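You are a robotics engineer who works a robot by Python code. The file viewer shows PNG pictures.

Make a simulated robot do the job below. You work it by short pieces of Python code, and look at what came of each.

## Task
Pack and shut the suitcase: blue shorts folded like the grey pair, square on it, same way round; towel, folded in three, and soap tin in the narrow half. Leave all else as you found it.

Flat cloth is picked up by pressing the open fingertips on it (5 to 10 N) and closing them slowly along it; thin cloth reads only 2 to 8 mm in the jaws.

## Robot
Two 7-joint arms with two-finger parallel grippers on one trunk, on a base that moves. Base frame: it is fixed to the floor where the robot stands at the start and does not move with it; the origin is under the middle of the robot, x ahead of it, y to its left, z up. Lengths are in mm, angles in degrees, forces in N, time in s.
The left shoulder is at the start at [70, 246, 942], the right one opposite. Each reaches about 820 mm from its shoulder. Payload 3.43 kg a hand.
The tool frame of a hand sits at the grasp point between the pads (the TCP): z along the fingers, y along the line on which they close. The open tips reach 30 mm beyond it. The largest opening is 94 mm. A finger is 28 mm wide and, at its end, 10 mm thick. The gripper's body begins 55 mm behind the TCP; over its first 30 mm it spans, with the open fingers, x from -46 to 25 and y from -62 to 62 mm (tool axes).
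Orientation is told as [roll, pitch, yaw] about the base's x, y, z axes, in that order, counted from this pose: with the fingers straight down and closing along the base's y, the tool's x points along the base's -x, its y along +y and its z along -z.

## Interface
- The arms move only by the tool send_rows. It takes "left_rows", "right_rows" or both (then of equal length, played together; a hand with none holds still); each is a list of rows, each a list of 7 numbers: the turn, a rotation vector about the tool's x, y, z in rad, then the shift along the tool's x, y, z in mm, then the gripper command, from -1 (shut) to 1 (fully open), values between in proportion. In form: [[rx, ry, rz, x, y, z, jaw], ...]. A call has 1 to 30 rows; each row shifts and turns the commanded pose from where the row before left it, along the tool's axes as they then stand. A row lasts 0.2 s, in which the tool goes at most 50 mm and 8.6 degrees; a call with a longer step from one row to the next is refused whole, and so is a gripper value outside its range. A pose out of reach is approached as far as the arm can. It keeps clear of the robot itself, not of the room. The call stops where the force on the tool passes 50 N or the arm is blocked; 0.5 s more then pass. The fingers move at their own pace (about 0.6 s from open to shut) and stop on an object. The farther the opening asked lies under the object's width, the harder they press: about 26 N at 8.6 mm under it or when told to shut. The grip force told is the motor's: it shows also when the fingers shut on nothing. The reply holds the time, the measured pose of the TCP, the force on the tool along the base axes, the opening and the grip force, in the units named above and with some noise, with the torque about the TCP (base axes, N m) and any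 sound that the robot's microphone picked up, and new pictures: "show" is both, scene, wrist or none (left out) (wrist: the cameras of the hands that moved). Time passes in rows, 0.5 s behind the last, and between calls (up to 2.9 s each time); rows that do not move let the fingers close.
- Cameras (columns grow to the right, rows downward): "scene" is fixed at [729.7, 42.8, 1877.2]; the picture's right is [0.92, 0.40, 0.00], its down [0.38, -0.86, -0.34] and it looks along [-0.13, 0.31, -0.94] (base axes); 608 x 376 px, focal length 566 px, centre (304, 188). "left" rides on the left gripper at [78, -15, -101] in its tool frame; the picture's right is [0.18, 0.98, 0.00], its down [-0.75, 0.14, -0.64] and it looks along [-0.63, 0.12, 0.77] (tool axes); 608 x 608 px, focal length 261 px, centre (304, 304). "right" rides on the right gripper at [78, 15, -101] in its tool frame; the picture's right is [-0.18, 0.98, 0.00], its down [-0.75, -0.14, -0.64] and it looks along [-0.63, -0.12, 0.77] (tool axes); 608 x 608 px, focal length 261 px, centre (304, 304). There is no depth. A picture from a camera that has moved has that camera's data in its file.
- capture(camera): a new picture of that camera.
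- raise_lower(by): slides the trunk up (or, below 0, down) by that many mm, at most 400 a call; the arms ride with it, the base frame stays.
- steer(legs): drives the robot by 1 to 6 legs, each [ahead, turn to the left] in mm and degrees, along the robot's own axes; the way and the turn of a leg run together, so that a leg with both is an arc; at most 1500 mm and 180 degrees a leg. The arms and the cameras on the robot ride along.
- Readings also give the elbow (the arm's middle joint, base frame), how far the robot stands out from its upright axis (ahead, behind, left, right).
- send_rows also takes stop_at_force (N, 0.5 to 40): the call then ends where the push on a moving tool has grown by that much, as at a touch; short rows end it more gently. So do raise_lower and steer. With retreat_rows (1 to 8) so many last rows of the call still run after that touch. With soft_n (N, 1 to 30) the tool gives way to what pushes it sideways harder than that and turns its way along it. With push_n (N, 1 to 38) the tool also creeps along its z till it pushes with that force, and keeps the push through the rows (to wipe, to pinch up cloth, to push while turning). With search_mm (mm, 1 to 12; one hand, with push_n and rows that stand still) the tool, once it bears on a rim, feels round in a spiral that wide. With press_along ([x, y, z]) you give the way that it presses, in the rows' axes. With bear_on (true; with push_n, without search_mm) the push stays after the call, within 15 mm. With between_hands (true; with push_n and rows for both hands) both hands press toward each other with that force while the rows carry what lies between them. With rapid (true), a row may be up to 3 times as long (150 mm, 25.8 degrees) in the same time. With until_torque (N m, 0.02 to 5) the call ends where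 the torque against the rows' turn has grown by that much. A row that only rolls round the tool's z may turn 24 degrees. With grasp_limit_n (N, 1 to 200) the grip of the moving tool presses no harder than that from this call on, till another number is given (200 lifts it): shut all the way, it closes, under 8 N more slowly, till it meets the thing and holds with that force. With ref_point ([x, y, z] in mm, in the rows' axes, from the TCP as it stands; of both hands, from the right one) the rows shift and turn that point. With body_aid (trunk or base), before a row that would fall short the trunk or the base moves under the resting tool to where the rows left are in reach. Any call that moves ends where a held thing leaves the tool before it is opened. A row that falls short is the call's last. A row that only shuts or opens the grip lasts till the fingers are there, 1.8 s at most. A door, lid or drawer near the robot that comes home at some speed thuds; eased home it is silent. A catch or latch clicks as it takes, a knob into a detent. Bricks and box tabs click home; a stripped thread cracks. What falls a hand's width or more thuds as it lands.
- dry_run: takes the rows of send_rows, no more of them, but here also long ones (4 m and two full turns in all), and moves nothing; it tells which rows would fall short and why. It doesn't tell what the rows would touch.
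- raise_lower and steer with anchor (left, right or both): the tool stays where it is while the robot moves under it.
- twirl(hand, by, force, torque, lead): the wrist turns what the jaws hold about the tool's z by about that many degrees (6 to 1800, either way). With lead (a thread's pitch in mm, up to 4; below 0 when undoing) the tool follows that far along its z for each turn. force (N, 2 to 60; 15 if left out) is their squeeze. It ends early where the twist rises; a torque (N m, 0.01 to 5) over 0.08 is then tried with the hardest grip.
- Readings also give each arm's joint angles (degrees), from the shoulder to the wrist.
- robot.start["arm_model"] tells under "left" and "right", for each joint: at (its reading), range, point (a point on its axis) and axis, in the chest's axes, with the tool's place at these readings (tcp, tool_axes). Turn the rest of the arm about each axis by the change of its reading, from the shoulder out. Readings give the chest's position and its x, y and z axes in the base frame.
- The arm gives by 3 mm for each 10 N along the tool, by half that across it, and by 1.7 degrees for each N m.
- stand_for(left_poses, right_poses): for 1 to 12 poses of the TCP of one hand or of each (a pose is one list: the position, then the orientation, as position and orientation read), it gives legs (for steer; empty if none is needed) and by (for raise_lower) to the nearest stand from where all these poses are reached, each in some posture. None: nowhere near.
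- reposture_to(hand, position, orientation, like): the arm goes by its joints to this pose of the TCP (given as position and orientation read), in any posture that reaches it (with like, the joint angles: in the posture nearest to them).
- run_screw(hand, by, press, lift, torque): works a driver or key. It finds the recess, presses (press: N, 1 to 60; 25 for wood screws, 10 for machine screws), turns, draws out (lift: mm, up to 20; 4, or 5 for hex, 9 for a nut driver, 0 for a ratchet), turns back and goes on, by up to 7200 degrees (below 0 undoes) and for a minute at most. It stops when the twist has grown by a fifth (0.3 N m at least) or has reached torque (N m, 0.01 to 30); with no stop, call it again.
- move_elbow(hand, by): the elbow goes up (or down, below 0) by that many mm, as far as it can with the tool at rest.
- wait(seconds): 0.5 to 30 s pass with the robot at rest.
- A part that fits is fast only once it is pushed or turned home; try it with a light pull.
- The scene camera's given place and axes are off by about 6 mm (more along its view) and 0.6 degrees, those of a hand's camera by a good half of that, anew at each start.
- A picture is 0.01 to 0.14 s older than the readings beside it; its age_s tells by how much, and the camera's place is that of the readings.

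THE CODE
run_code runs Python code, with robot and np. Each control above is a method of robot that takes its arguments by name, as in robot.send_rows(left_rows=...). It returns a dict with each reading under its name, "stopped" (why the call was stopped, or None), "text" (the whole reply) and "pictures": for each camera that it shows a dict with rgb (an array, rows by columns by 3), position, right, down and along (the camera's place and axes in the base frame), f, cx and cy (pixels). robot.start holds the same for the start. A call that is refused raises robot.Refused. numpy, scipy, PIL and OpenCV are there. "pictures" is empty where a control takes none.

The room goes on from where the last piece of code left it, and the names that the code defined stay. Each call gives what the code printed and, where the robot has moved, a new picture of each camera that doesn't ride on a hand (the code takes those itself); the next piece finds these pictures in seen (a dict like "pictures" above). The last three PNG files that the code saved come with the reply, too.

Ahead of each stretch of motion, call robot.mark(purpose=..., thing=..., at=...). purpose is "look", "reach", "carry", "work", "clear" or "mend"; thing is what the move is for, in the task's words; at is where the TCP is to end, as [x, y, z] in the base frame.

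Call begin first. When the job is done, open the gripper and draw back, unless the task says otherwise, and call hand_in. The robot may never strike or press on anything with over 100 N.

Request:
begin()

```text
The code runs in /workdir/runs/start0.
time_s: 0.0
left_position: [317.3, 493.7, 1037.2]
left_orientation: [0.0, 0.0, 0.1]
left_contact_force: [0.0, 0.0, 0.0]
left_ft_torque: [0.0, 0.0, 0.0]
left_gripper_width: 93.9
left_grasp_force: 0.1
left_joint angles: [159.8, -16.9, -68.5, 99.1, 59.6, -108.2, -33.0]
left_elbow: [179.0, 189.0, 1206.0]
right_position: [528.0, -363.5, 1028.7]
right_orientation: [0.1, 0.0, -0.1]
right_contact_force: [0.0, 0.0, 0.0]
right_ft_torque: [0.0, 0.0, 0.0]
right_gripper_width: 93.9
right_grasp_force: 0.1
right_joint angles: [148.1, 41.3, 43.0, 69.2, 81.6, 129.0, 148.3]
right_elbow: [210.0, -422.0, 1127.0]
trunk travel left (down, up): [-522.0, 318.0]
robot x, y, heading: [-0.5, 4.6, -0.0]
stands out: [590.0, 270.0, 560.0, 500.0]
chest position: [0.1, 0.0, 941.9]
chest axes: [[1.0, 0.0, -0.0001], [0.0, 1.0, 0.0], [0.0001, 0.0, 1.0]]
at 0 s; pictures: scene
```

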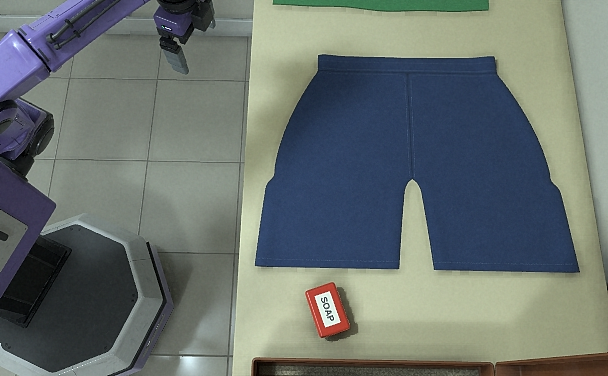

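```python
from PIL import Image
import json
print(robot.start.keys())
print({k:v for k,v in robot.start.items() if k not in('pictures','text')})
def save(p,name,scale=1):
    im=Image.fromarray(p['rgb'])
    if scale!=1: im=im.resize((int(im.width*scale),int(im.height*scale)),Image.LANCZOS)
    im.save(name)
P={}
for c in ['scene','left','right']:
    r=robot.capture(camera=c)
    p=r['pictures'][c]; P[c]=p
    print(c,{k:v for k,v in p.items() if k!='rgb'})
    save(p,c+'.png',2 if c=='scene' else 1.5)
```

```text
dict_keys(['stopped', 'text', 'time_s', 'left_position', 'left_orientation', 'left_contact_force', 'left_ft_torque', 'left_gripper_width', 'left_grasp_force', 'left_joint angles', 'left_elbow', 'right_position', 'right_orientation', 'right_contact_force', 'right_ft_torque', 'right_gripper_width', 'right_grasp_force', 'right_joint angles', 'right_elbow', 'trunk travel left (down, up)', 'robot x, y, heading', 'stands out', 'chest position', 'chest axes', 'pictures', 'arm_model'])
{'stopped': None, 'time_s': 0.0, 'left_position': [317.3, 493.7, 1037.2], 'left_orientation': [0.0, 0.0, 0.1], 'left_contact_force': [0.0, 0.0, 0.0], 'left_ft_torque': [0.0, 0.0, 0.0], 'left_gripper_width': 93.9, 'left_grasp_force': 0.1, 'left_joint angles': [159.8, -16.9, -68.5, 99.1, 59.6, -108.2, -33.0], 'left_elbow': [179.0, 189.0, 1206.0], 'right_position': [528.0, -363.5, 1028.7], 'right_orientation': [0.1, 0.0, -0.1], 'right_contact_force': [0.0, 0.0, 0.0], 'right_ft_torque': [0.0, 0.0, 0.0], 'right_gripper_width': 93.9, 'right_grasp_force': 0.1, 'right_joint angles': [148.1, 41.3, 43.0, 69.2, 81.6, 129.0, 148.3], 'right_elbow': [210.0, -422.0, 1127.0], 'trunk travel left (down, up)': [-522.0, 318.0], 'robot x, y, heading': [-0.5, 4.6, -0.0], 'stands out': [590.0, 270.0, 560.0,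 500.0], 'chest position': [0.1, 0.0, 941.9], 'chest axes': [[1.0, 0.0, -0.0001], [0.0, 1.0, 0.0], [0.0001, 0.0, 1.0]], 'arm_model': {'left': {'at': [159.76, -16.89, -68.55, 99.06, 59.56, -108.23, -32.98], 'range': [[-66.0, 170.0], [-23.0, 147.0], [-147.0, 147.0], [2.0, 144.0], [-164.0, 164.0], [-164.0, 164.0], [-172.0, 172.0]], 'point': [[69.9, 177.1, 0.1], [69.9, 246.3, 0.1], [98.6, 221.1, 78.1], [178.7, 188.6, 263.8], [231.0, 283.3, 289.0], [317.2, 493.7, 285.4], [317.2, 493.7, 230.4]], 'axis': [[0.0, -1.0, 0.0], [-0.9383, 0.0, 0.3458], [-0.3309, 0.2906, -0.8978], [-0.8365, 0.35, 0.4216], [-0.3792, -0.9252, 0.0157], [0.4727, -0.7258, 0.4997], [0.0007, -0.0002, 1.0]], 'slides': [False, False, False, False, False, False, False], 'tcp': [317.1, 493.7, 95.4], 'tool_axes': [[-1.0, -0.0012, 0.0007], [-0.0012, 1.0, 0.0002], [-0.0007, 0.0002, -1.0]]}, 'right': {'at': [148.13, 41.29, 43.01, 69.22, 81.56, 129.03, 148.34], 'range': [[-66.0, 170.0], [-23.0, 147.0], [-147.0, 147.0], [2.0, 144.0], [-164.0, 164.0], [-164.0, 164.0], [-172.0, 172.0]], 'point': [[69.9, -177.0, 0.1], [69.9, -246.3, 0.1], [104.4, -303.6, 55.5], [210.2, -422.1, 184.7], [313.2, -419.6, 226.3], [527.8, -363.8, 277.0], [527.8, -363.7, 222.0]], 'axis': [[0.0, -1.0, 0.0], [0.8493, 0.0, -0.528], [0.3967, -0.6599, 0.6381], [-0.3246, 0.5494, 0.7699], [0.9435, 0.2451, 0.2229], [0.4564, 0.737, -0.4985], [0.0004, 0.0021, -1.0]], 'slides': [False, False, False, False, False, False, False], 'tcp': [527.9, -363.4, 87.0], 'tool_axes': [[-1.0, 0.0023, -0.0004], [0.0023, 1.0, 0.002], [0.0004, 0.0021, -1.0]]}}}
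scene {'position': array([ 729.7,   42.8, 1877.2]), 'right': array([0.9158, 0.4016, 0.    ]), 'down': array([ 0.3783, -0.8626, -0.3358]), 'along': array([-0.1349,  0.3075, -0.9419]), 'f': 565.6, 'cx': 304.0, 'cy': 188.0, 'age_s': 0.124}
left {'position': array([ 240.9,  478.3, 1139.2]), 'right': array([-1.864e-01,  9.825e-01,  9.000e-04]), 'down': array([0.7545, 0.1425, 0.6407]), 'along': array([ 0.6293,  0.1201, -0.7678]), 'f': 260.8, 'cx': 304.0, 'cy': 304.0, 'age_s': 0.034}
right {'position': array([ 450.2, -347.9, 1128.8]), 'right': array([0.1856, 0.9827, 0.0022]), 'down': array([ 0.7538, -0.1437,  0.6411]), 'along': array([ 0.6304, -0.1173, -0.7674]), 'f': 260.8, 'cx': 304.0, 'cy': 304.0, 'age_s': 0.04}
at 0 s; pictures: scene.png, left.png, right.png
```

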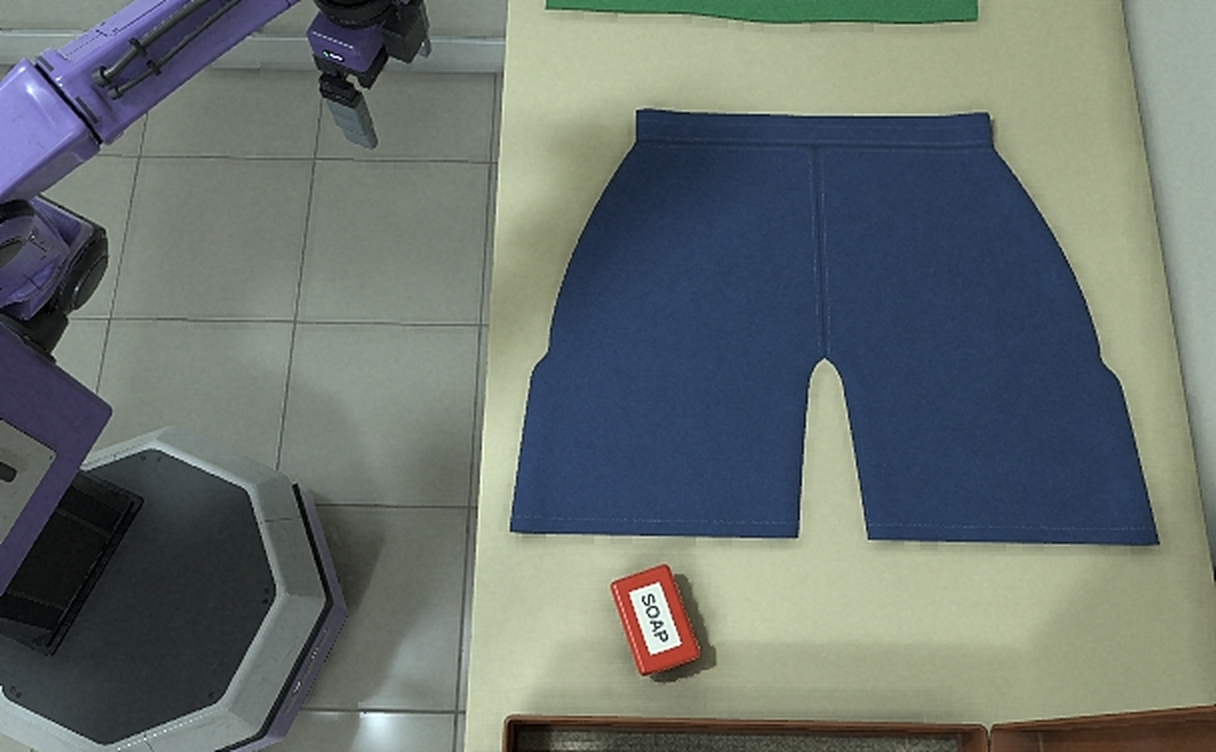

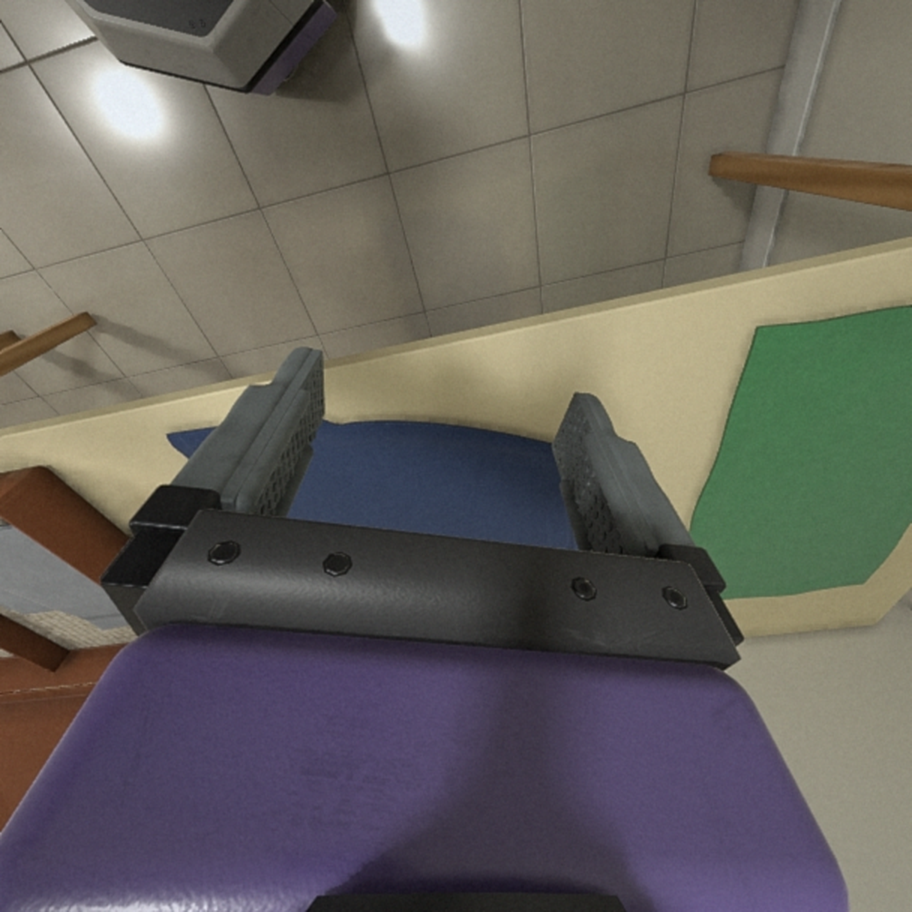

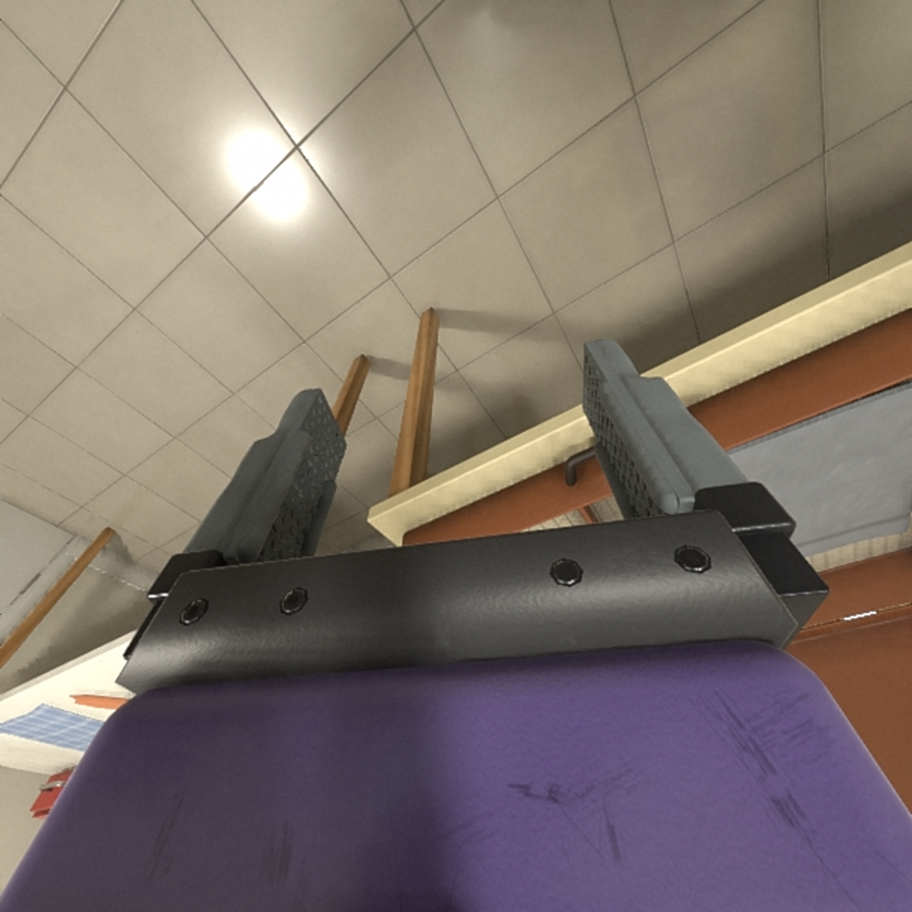

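```python
def ray(p,u,v):
    d=np.array(p['along'])+np.array(p['right'])*(u-p['cx'])/p['f']+np.array(p['down'])*(v-p['cy'])/p['f']
    return np.array(p['position'],float),d/np.linalg.norm(d)
def onz(p,u,v,z):
    o,d=ray(p,u,v); return o+d*(z-o[2])/d[2]
def proj(p,X):
    X=np.asarray(X,float)-p['position']
    z=X@p['along']; return np.stack([p['cx']+p['f']*(X@p['right'])/z,p['cy']+p['f']*(X@p['down'])/z],-1)
def tri(obs):
    A=np.zeros((3,3));b=np.zeros(3)
    for p,u,v in obs:
        o,d=ray(p,u,v);M=np.eye(3)-np.outer(d,d);A+=M;b+=M@o
    X=np.linalg.solve(A,b)
    return X.round(1),[np.round(proj(p,X)-[u,v],1) for p,u,v in obs]
print(tri([(P['scene'],255.5,266),(P['left'],168/1.5,434/1.5)]))
print(tri([(P['scene'],273,4.5),(P['left'],757/1.5,327/1.5)]))
print(tri([(P['scene'],252,358),(P['left'],42/1.5,466/1.5)]))
for z in (720,750):
    print(z,[onz(P['scene'],u,v,z).round() for u,v in [(254,0),(233,375),(562,0),(607,280)]])
```

```text
(array([553.3, 213.1, 791.3]), [array([ 0.5, -0.3]), array([-0.7, -0.5])])
(array([326.8, 782. , 784.2]), [array([-0.1,  1. ]), array([1.9, 0.3])])
(array([623.5,  57.6, 796.4]), [array([ 2.2, -0.9]), array([-2.9, -1.4])])
720 [array([254., 822., 720.]), array([593.,  12., 720.]), array([ 949., 1126.,  720.]), array([1214.,  487.,  720.])]
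750 [array([266., 801., 750.]), array([596.,  13., 750.]), array([ 943., 1098.,  750.]), array([1202.,  475.,  750.])]
at 0 s; pictures: none, as the robot has not moved
```

```python
import cv2
ZT=785
a=onz(P['scene'],254,0,ZT);b=onz(P['scene'],233,375,ZT)
V=(a-b)/np.linalg.norm(a-b);U=np.cross(V,[0,0,1]);print(a,b,U,V,np.degrees(np.arctan2(U[1],U[0])))
Z=np.array([0,0,1.])
def T(u,v,z): return U*u+V*v+Z*z
def toT(X): X=np.asarray(X,float); return np.stack([X@U,X@V,X[...,2]],-1)
print(toT(a),toT(b))
def ortho(p,z,u0,u1,v0,v1,s=1.0,grid=100,name=None):
    # picture: right=+u, up=+v
    us=np.arange(u0,u1,1/s);vs=np.arange(v1,v0,-1/s)
    uu,vv=np.meshgrid(us,vs)
    X=uu[...,None]*U+vv[...,None]*V+z*Z
    q=proj(p,X).astype(np.float32)
    behind=((X-p['position'])@p['along'])<=0
    q[behind]=-10
    im=cv2.remap(p['rgb'],q[...,0],q[...,1],cv2.INTER_CUBIC)
    im=np.ascontiguousarray(im)
    if grid:
        ov=im.copy()
        for u in np.arange(np.ceil(u0/grid)*grid,u1,grid):
            x=int((u-u0)*s);cv2.line(ov,(x,0),(x,im.shape[0]),(255,255,0),1)
        for v in np.arange(np.ceil(v0/grid)*grid,v1,grid):
            y=int((v1-v)*s);cv2.line(ov,(0,y),(im.shape[1],y),(255,255,0),1)
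        im=cv2.addWeighted(im,0.75,ov,0.25,0)
        for u in np.arange(np.ceil(u0/grid)*grid,u1,grid):
            x=int((u-u0)*s);cv2.putText(im,str(int(u)),(x+2,12),0,0.4,(255,0,255),1)
        for v in np.arange(np.ceil(v0/grid)*grid,v1,grid):
            y=int((v1-v)*s);cv2.putText(im,str(int(v)),(2,y-2),0,0.4,(255,0,255),1)
    if name: Image.fromarray(im).save(name)
    return im
ortho(P['scene'],ZT,450,1350,-300,700,1,name='o1.png')
ortho(P['left'],ZT,450,1350,-900,1300,0.5,name='o2.png')
ortho(P['right'],ZT,450,1350,-1200,300,0.6,name='o3.png');
```

```text
[280.3386616  777.76792935 785.        ] [600.25880087  13.64364735 785.        ] [ 0.9224177   0.38619372 -0.        ] [-0.38619372  0.9224177   0.        ] 22.717867842330946
[558.95843268 609.16187311 785.        ] [ 558.95843268 -219.2310372   785.        ]
at 0 s; pictures: o1.png, o2.png, o3.png
```

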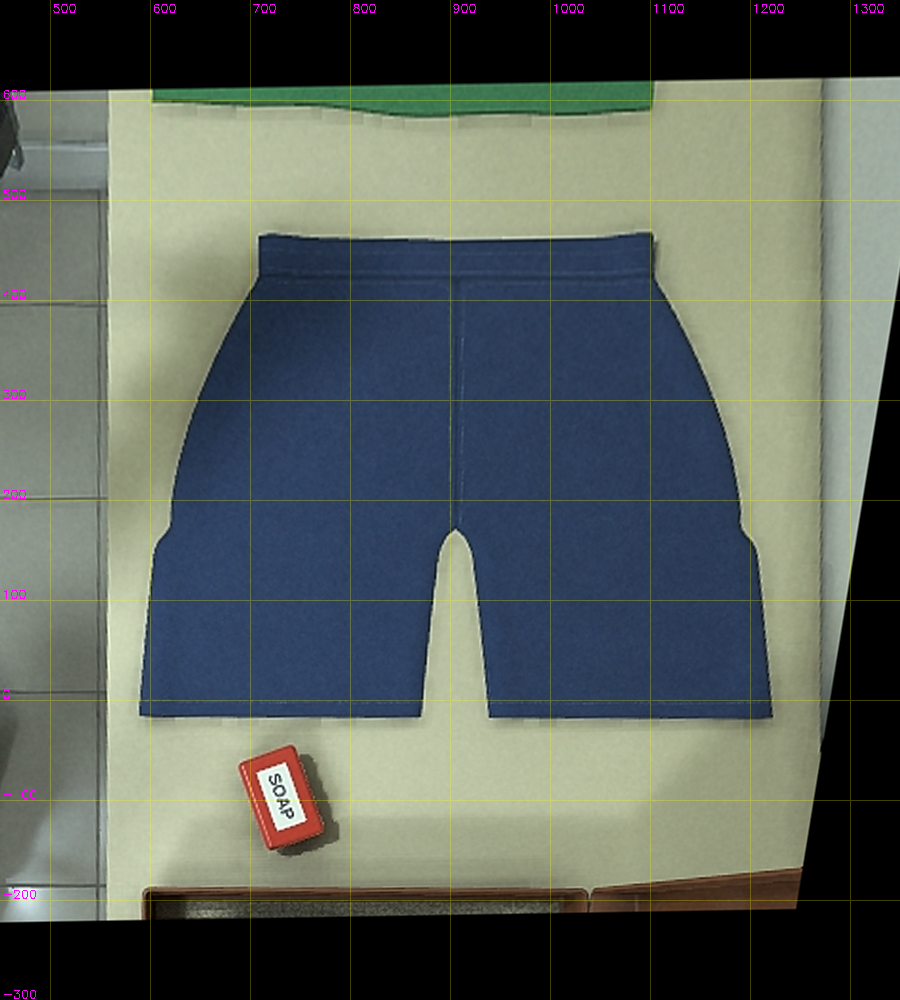

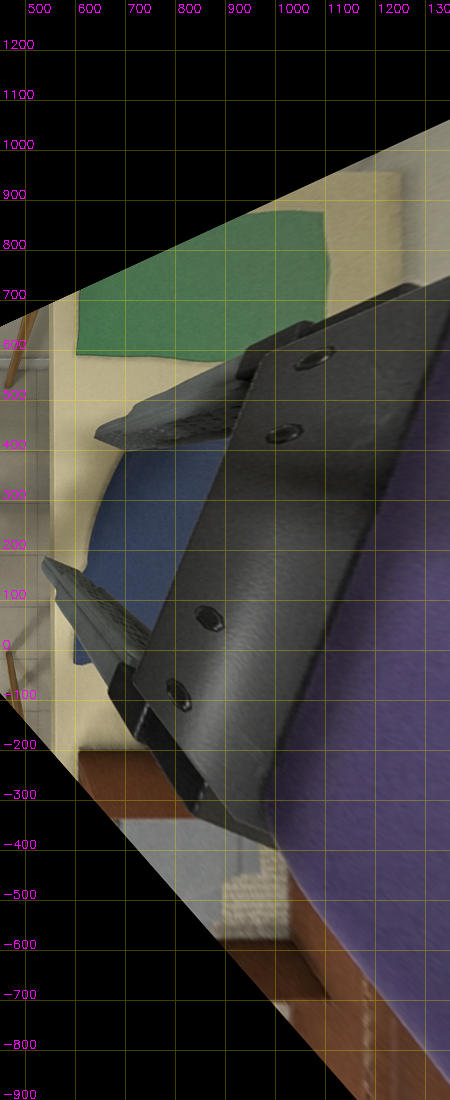

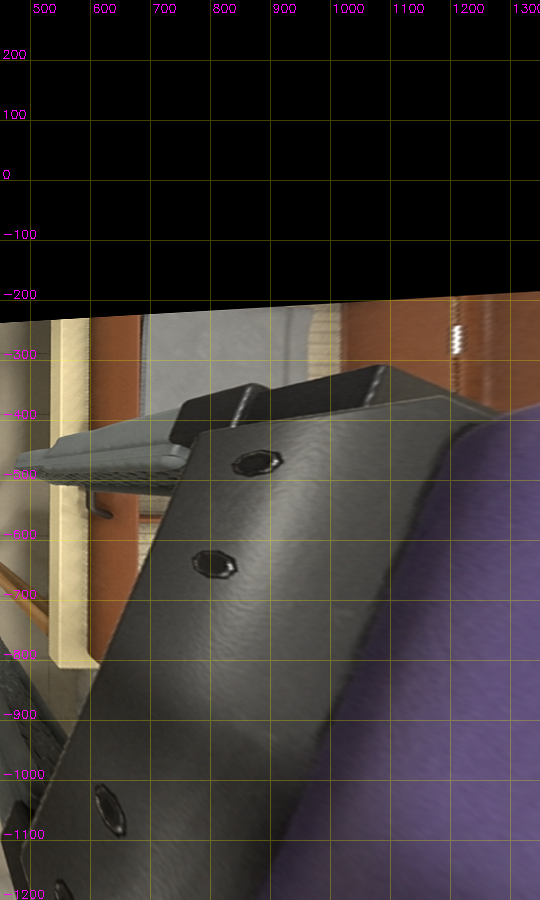

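```python
from scipy.spatial.transform import Rotation as Rot, Slerp
R0=np.diag([-1.,1,-1])
TH=np.degrees(np.arctan2(U[1],U[0]))
last=dict(robot.start)
def upd(r):
    global last
    for k,v in r.items(): last[k]=v
    return r
def rpy2R(o): return Rot.from_euler('xyz',o,degrees=True).as_matrix()@R0
def R2rpy(R): return Rot.from_matrix(R@R0.T).as_euler('xyz',degrees=True)
def pose(h): return np.array(last[h+'_position'],float),rpy2R(last[h+'_orientation'])
RT=np.stack([U,V,Z],1)
def st(hs=('left','right')):
    b=last['robot x, y, heading']
    print('t',last['time_s'],'stopped',last['stopped'],'| base uv',toT([b[0],b[1],0])[:2].round(0),'hdg',round(b[2]-TH,1),'chest z',last['chest position'][2])
    for h in hs:
        p,R=pose(h)
        print(' ',h,toT(p).round(1),'rpyT',R2rpy(RT.T@R).round(1),'F',toT(last[h+'_contact_force']).round(1),'w',last[h+'_gripper_width'],'g',last[h+'_grasp_force'],'elb',toT(last[h+'_elbow']).round(),'q',np.round(last[h+'_joint angles']).astype(int).tolist())
PICS={}
def cap(c,tag=None,scale=1.5,show=True):
    r=robot.capture(camera=c);p=r['pictures'][c]
    if tag: PICS[tag]=p
    if show: save(p,(tag or c)+'.png',scale)
    return p
PICS['s0']=P['scene'];PICS['l0']=P['left'];PICS['r0']=P['right']
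robot.mark(purpose='look',thing='grey pair in the suitcase',at=T(725,-398,1029).tolist())
r=upd(robot.steer(legs=[[200,TH]]));print(r['text']);st()
p=cap('right','r1');cap('left','l1',show=False)
ortho(p,800,500,1200,-850,-100,1.3,name='o1.png');
```

```text
time_s: 1.9
left_position: [295.6, 616.6, 1036.5]
left_orientation: [0.0, 0.1, 22.8]
left_contact_force: [0.1, 0.1, -0.1]
left_ft_torque: [0.01, -0.02, 0.0]
left_gripper_width: 93.9
left_grasp_force: 0.1
left_joint angles: [159.8, -16.9, -68.5, 99.1, 59.5, -108.2, -33.0]
left_elbow: [285.0, 281.0, 1206.0]
right_position: [821.5, -92.0, 1028.5]
right_orientation: [0.1, 0.1, 22.6]
right_contact_force: [0.6, 0.1, -0.7]
right_ft_torque: [-0.01, 0.07, -0.01]
right_gripper_width: 93.9
right_grasp_force: 0.0
right_joint angles: [148.1, 41.3, 43.0, 69.1, 81.5, 129.1, 148.2]
right_elbow: [550.0, -269.0, 1127.0]
trunk travel left (down, up): [-522.0, 318.0]
robot x, y, heading: [192.5, 40.4, 22.8]
stands out: [590.0, 270.0, 560.0, 500.0]
chest position: [193.8, 38.9, 941.8]
chest axes: [[0.9221, 0.387, -0.001], [-0.387, 0.9221, -0.0003], [0.0009, 0.0006, 1.0]]
t 1.9 stopped None | base uv [193. -37.] hdg 0.1 chest z 941.8
  left [ 510.8  454.6 1036.5] rpyT [0.  0.1 0.1] F [ 0.1  0.1 -0.1] w 93.9 g 0.1 elb [ 371.  149. 1206.] q [160, -17, -68, 99, 60, -108, -33]
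  right [ 722.2 -402.1 1028.5] rpyT [ 0.1  0.1 -0.1] F [ 0.6 -0.1 -0.7] w 93.9 g 0.0 elb [ 403. -461. 1127.] q [148, 41, 43, 69, 82, 129, 148]
at 2 s; pictures: scene, r1.png, o1.png
```

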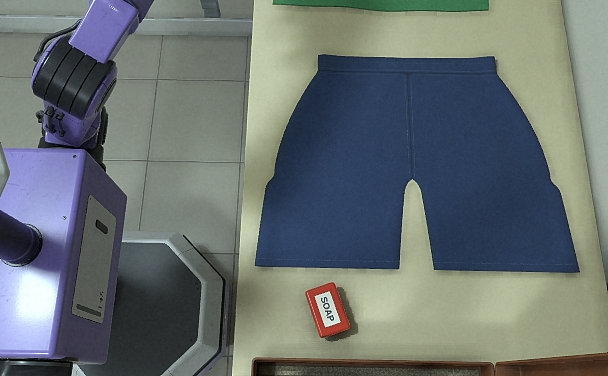

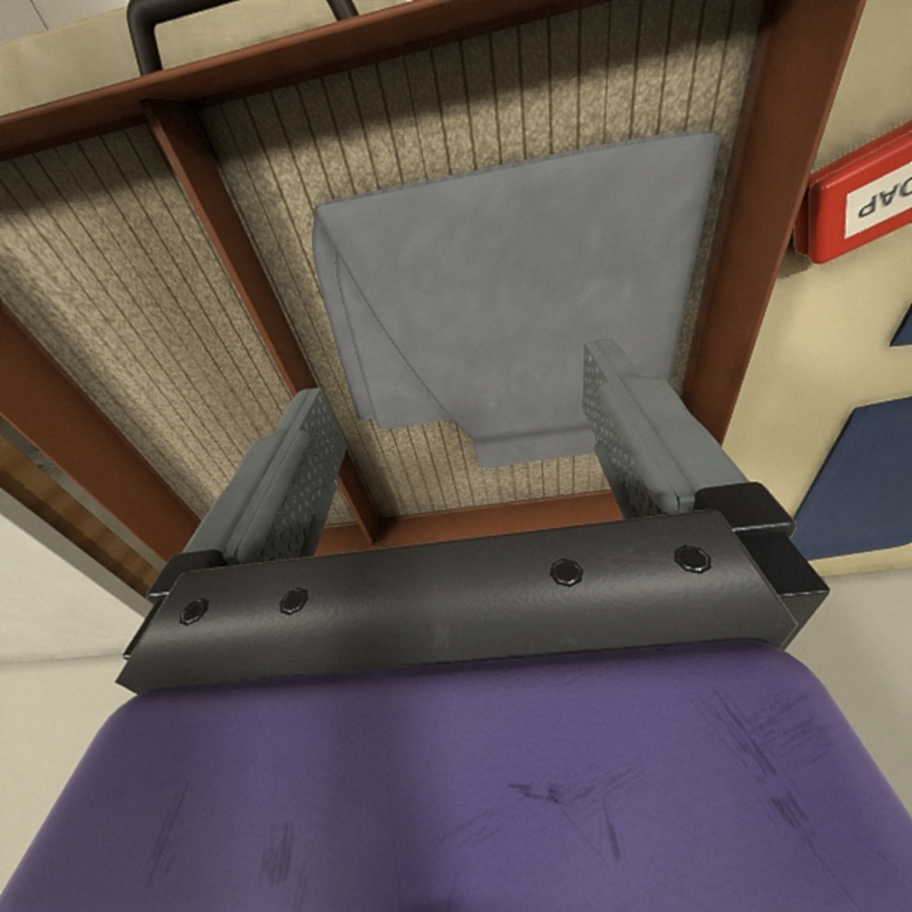

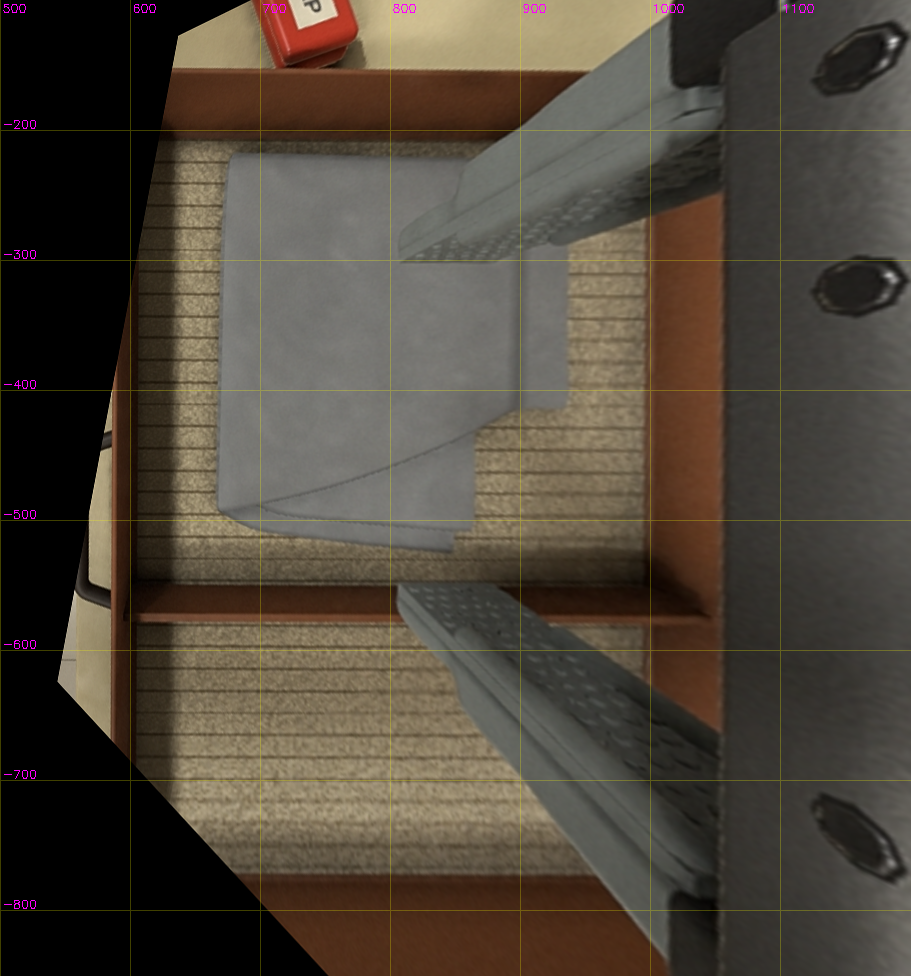

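```python
def crop(p,x0,y0,x1,y1,s,name,enh=False):
    a=p['rgb'][y0:y1,x0:x1]
    if enh:
        a=a.astype(float);lo,hi=np.percentile(a,enh),np.percentile(a,100-enh);a=np.clip((a-lo)/(hi-lo)*255,0,255).astype(np.uint8)
    Image.fromarray(a).resize((int((x1-x0)*s),int((y1-y0)*s)),Image.BICUBIC).save(name)
ps=[robot.capture(camera='right')['pictures']['right'] for i in range(8)]
def avg(c,n=6):
    ps=[robot.capture(camera=c)['pictures'][c] for i in range(n)]
    q=dict(ps[-1]);q['rgb']=np.mean([x['rgb'] for x in ps],0).round().astype(np.uint8);return q
q=avg('right');PICS['r1']=q
crop(q,190,70,500,330,3.6,'c1.png',2)
crop(PICS['r0'],440,230,608,440,5,'c2.png',1)
save(PICS['l1'],'c3.png',1.5)
```

```text
at 2 s; pictures: c1.png, c2.png, c3.png
```

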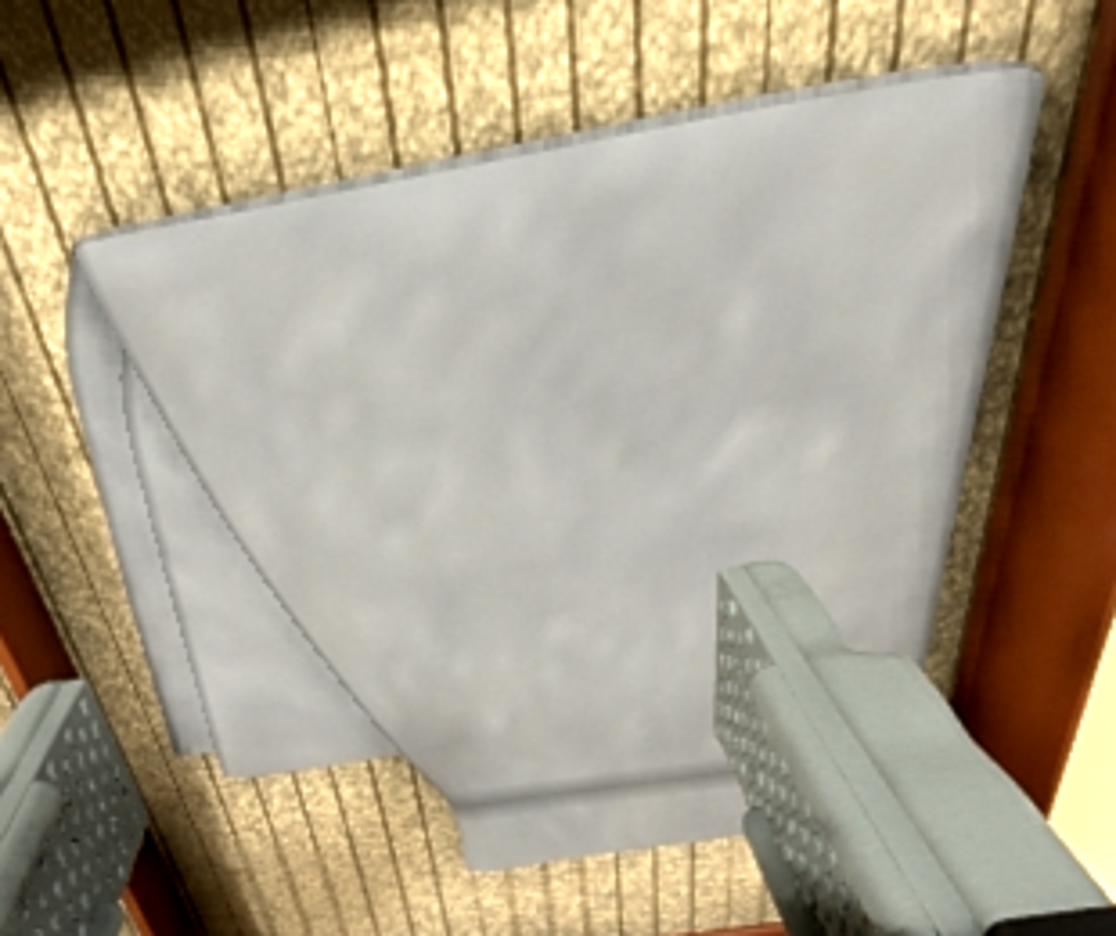

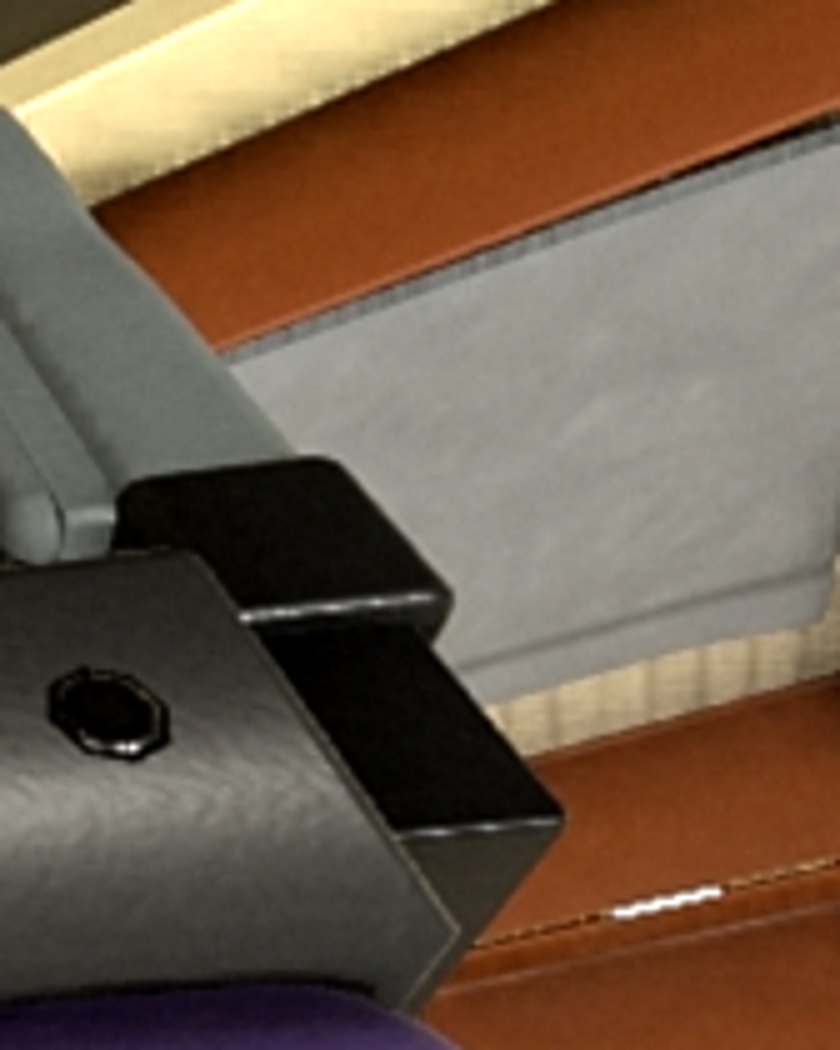

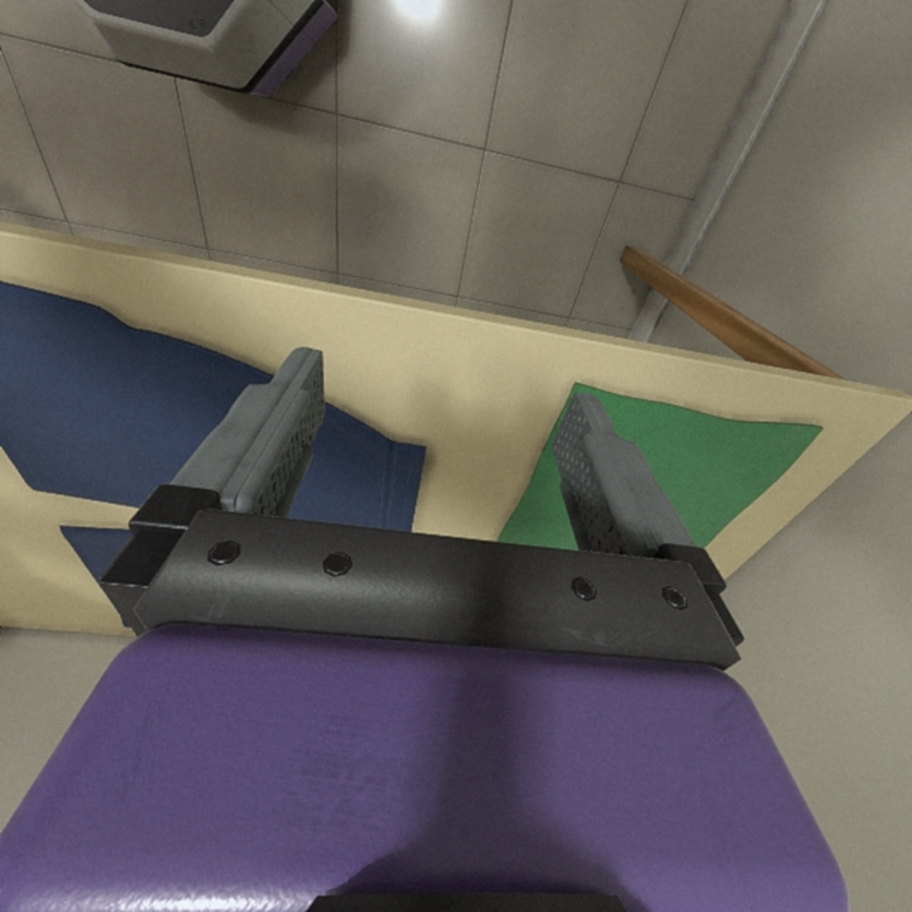

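```python
r0,r1,l0,l1,s0=PICS['r0'],PICS['r1'],PICS['l0'],PICS['l1'],PICS['s0']
c1=lambda x,y:(190+x/3.6-.5,70+y/3.6-.5); c2=lambda x,y:(440+x/5-.5,230+y/5-.5)
def uz(obs,ax=0):
    A=[];b=[]
    for p,(x,y) in obs:
        o,d=ray(p,x,y);o=toT(o);d=toT(d)
        n=np.array([d[2],-d[ax]]);n/=np.linalg.norm(n);A.append(n);b.append(n@o[[ax,2]])
    return np.linalg.lstsq(np.array(A),np.array(b),rcond=None)[0].round(1)
print('waist edge',uz([(r0,c2(520,697)),(r1,c1(740,836))]))
print('waist seam',uz([(r0,c2(500,665)),(r1,c1(720,772))]))
print('fold top',uz([(r0,c2(500,272)),(r1,c1(600,140))]))
print('back floor line',uz([(r0,c2(560,750)),(r1,(560/1.5,497/1.5))]))
print('front rim inner',uz([(r0,c2(500,237)),(r1,(400/1.5,52/1.5))]))
for z in (795,800,805,810,815):
    print(z,[toT(onz(r1,*c1(x,y),z))[:2].round().tolist() for x,y in [(78,245),(1040,72),(470,868),(455,803),(228,776),(177,754),(400,756),(925,650)]])
for z in (785,790,795):
    print('floor',z,[toT(onz(r1,x/1.5,y/1.5,z))[:2].round().tolist() for x,y in [(212,103),(385,518),(610,492),(760,30),(0,298),(200,535),(145,125)]])
# chest
s1=seen['scene']
for nm,(x,y) in dict(tl=(83,150),bl=(127,198),br=(107,362),tr=(57,360)).items():
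    print(nm,[(z,(toT(onz(s1,x,y,z))[:2]-[193,-37]).round().tolist()) for z in (700,750,800,1000,1050,1100)])
for nm,(x,y) in dict(colL=(71,249),colR=(26,327),bfl=(128,262),bfr=(136,300)).items():
    print(nm,[(z,(onz(s0,x,y,z))[:2].round().tolist()) for z in (200,250,300,350)])
crop(s0,0,140,200,376,4,'c1.png',0.5)
crop(s1,0,130,260,376,4,'c2.png',0.5)
```

```text
waist edge [940.6 796. ]
waist seam [896.2 803.8]
fold top [670.7 806.1]
back floor line [1014.5  786.9]
front rim inner [609.9 845.7]
795 [[668.0, -493.0], [679.0, -217.0], [938.0, -413.0], [898.0, -414.0], [865.0, -509.0], [850.0, -527.0], [869.0, -433.0], [858.0, -219.0]]
800 [[668.0, -491.0], [678.0, -219.0], [933.0, -413.0], [895.0, -413.0], [862.0, -507.0], [847.0, -525.0], [866.0, -432.0], [855.0, -222.0]]
805 [[667.0, -490.0], [678.0, -222.0], [929.0, -412.0], [891.0, -413.0], [859.0, -505.0], [844.0, -523.0], [862.0, -432.0], [851.0, -225.0]]
810 [[667.0, -488.0], [677.0, -224.0], [925.0, -412.0], [887.0, -413.0], [855.0, -503.0], [841.0, -520.0], [859.0, -431.0], [848.0, -227.0]]
815 [[667.0, -486.0], [677.0, -227.0], [920.0, -411.0], [883.0, -412.0], [852.0, -502.0], [838.0, -518.0], [855.0, -430.0], [845.0, -230.0]]
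floor 785 [[602.0, -540.0], [1014.0, -550.0], [1019.0, -262.0], [633.0, -198.0], [681.0, -789.0], [1000.0, -810.0], [604.0, -590.0]]
floor 790 [[603.0, -537.0], [1008.0, -548.0], [1014.0, -263.0], [633.0, -201.0], [681.0, -783.0], [995.0, -804.0], [605.0, -587.0]]
floor 795 [[604.0, -535.0], [1003.0, -545.0], [1008.0, -265.0], [634.0, -203.0], [680.0, -777.0], [990.0, -797.0], [605.0, -584.0]]
tl [(700, [-12.0, 297.0]), (750, [9.0, 276.0]), (800, [31.0, 255.0]), (1000, [117.0, 169.0]), (1050, [139.0, 148.0]), (1100, [161.0, 126.0])]
bl [(700, [101.0, 184.0]), (750, [118.0, 168.0]), (800, [135.0, 151.0]), (1000, [202.0, 85.0]), (1050, [219.0, 69.0]), (1100, [236.0, 52.0])]
br [(700, [103.0, -160.0]), (750, [120.0, -162.0]), (800, [137.0, -164.0]), (1000, [204.0, -172.0]), (1050, [220.0, -174.0]), (1100, [237.0, -175.0])]
tr [(700, [3.0, -158.0]), (750, [24.0, -160.0]), (800, [45.0, -162.0]), (1000, [129.0, -170.0]), (1050, [150.0, -172.0]), (1100, [171.0, -174.0])]
colL [(200, [-79.0, 127.0]), (250, [-54.0, 124.0]), (300, [-30.0, 122.0]), (350, [-6.0, 119.0])]
colR [(200, [-76.0, -124.0]), (250, [-52.0, -119.0]), (300, [-28.0, -114.0]), (350, [-4.0, -109.0])]
bfl [(200, [100.0, 161.0]), (250, [118.0, 158.0]), (300, [137.0, 154.0]), (350, [156.0, 151.0])]
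bfr [(200, [177.0, 72.0]), (250, [194.0, 71.0]), (300, [210.0, 70.0]), (350, [227.0, 69.0])]
at 2 s; pictures: c1.png, c2.png
```

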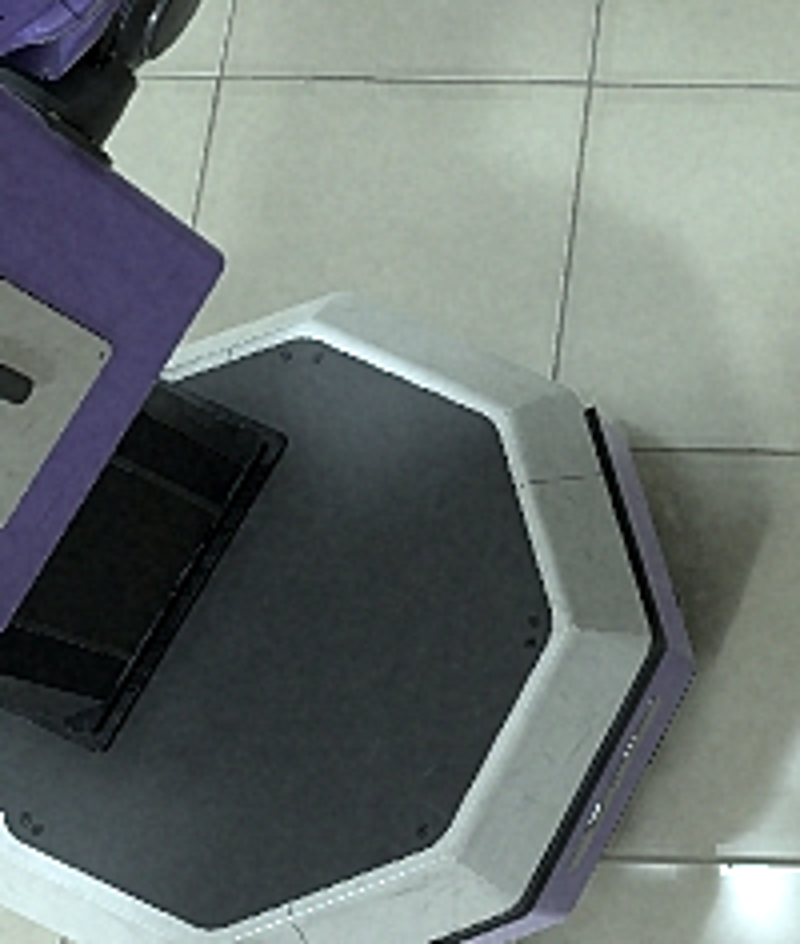

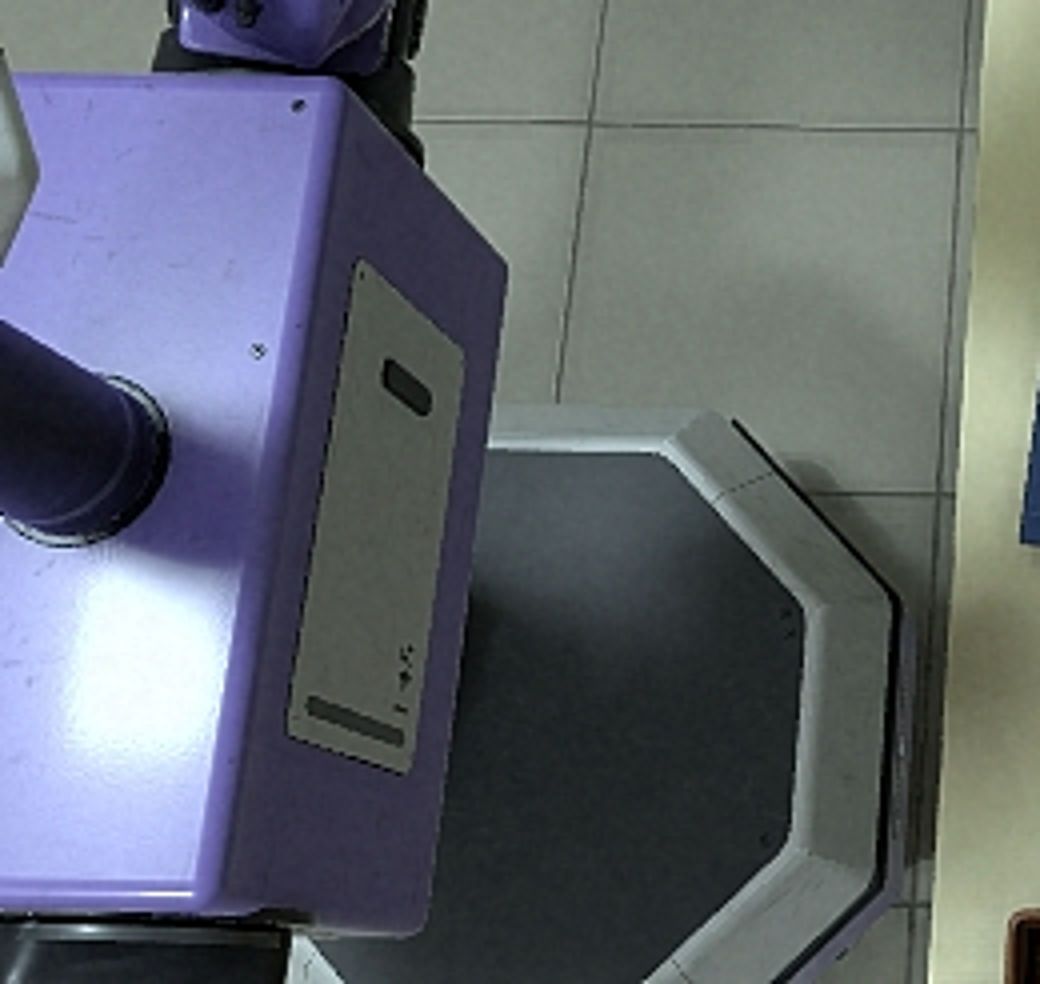

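```python
def base_uv():
    b=last['robot x, y, heading'];return toT([b[0],b[1],0])[:2],b[2]-TH
def simlegs(legs,start=None):
    p,h=start or base_uv();p=np.array(p,float);h=np.radians(h)
    for a,t in legs:
        t=np.radians(t)
        if abs(t)<1e-6: p=p+a*np.array([np.cos(h),np.sin(h)])
        else: p=p+a/t*np.array([np.sin(h+t)-np.sin(h),-np.cos(h+t)+np.cos(h)])
        h+=t
    return p.round(),round(np.degrees(h),1)
legs=[[42,85],[211,0],[42,-85]];print(simlegs(legs))
robot.mark(purpose='reach',thing='blue shorts',at=T(600,20,815).tolist())
upd(robot.raise_lower(by=120));st()
PICS['r2']=avg('right');PICS['l2']=avg('left',3)
r=upd(robot.steer(legs=legs));st()
PICS['r3']=avg('right',3);PICS['l3']=avg('left',3)
save(PICS['r2'],'a.png',1.5);save(PICS['r3'],'b.png',1.5);save(PICS['l3'],'c.png',1.5)
```

```text
(array([268., 225.]), np.float64(0.1))
t 4.2 stopped None | base uv [193. -37.] hdg 0.1 chest z 1061.7
  left [ 510.1  454.2 1156.1] rpyT [0.  0.1 0.1] F [ 0.1 -0.1 -0.5] w 93.9 g 0.1 elb [ 371.  149. 1326.] q [160, -17, -68, 99, 59, -108, -33]
  right [ 721.8 -402.2 1148.6] rpyT [ 0.1  0.  -0.1] F [ 0.2 -0.1 -0.6] w 93.9 g 0.0 elb [ 403. -461. 1247.] q [148, 41, 43, 69, 82, 129, 148]
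t 13.5 stopped None | base uv [265. 227.] hdg -0.5 chest z 1061.7
  left [ 590.1  715.6 1157.4] rpyT [ 0.   0.1 -0.6] F [ 0.2 -0.2 -0.2] w 93.9 g 0.0 elb [ 446.  414. 1326.] q [160, -17, -68, 99, 59, -108, -33]
  right [ 790.5 -143.6 1148.9] rpyT [ 0.1  0.  -0.8] F [-0.1 -0.5  0.2] w 93.9 g 0.1 elb [ 471. -197. 1247.] q [148, 41, 43, 69, 82, 129, 148]
at 13 s; pictures: scene, a.png, b.png, c.png
```

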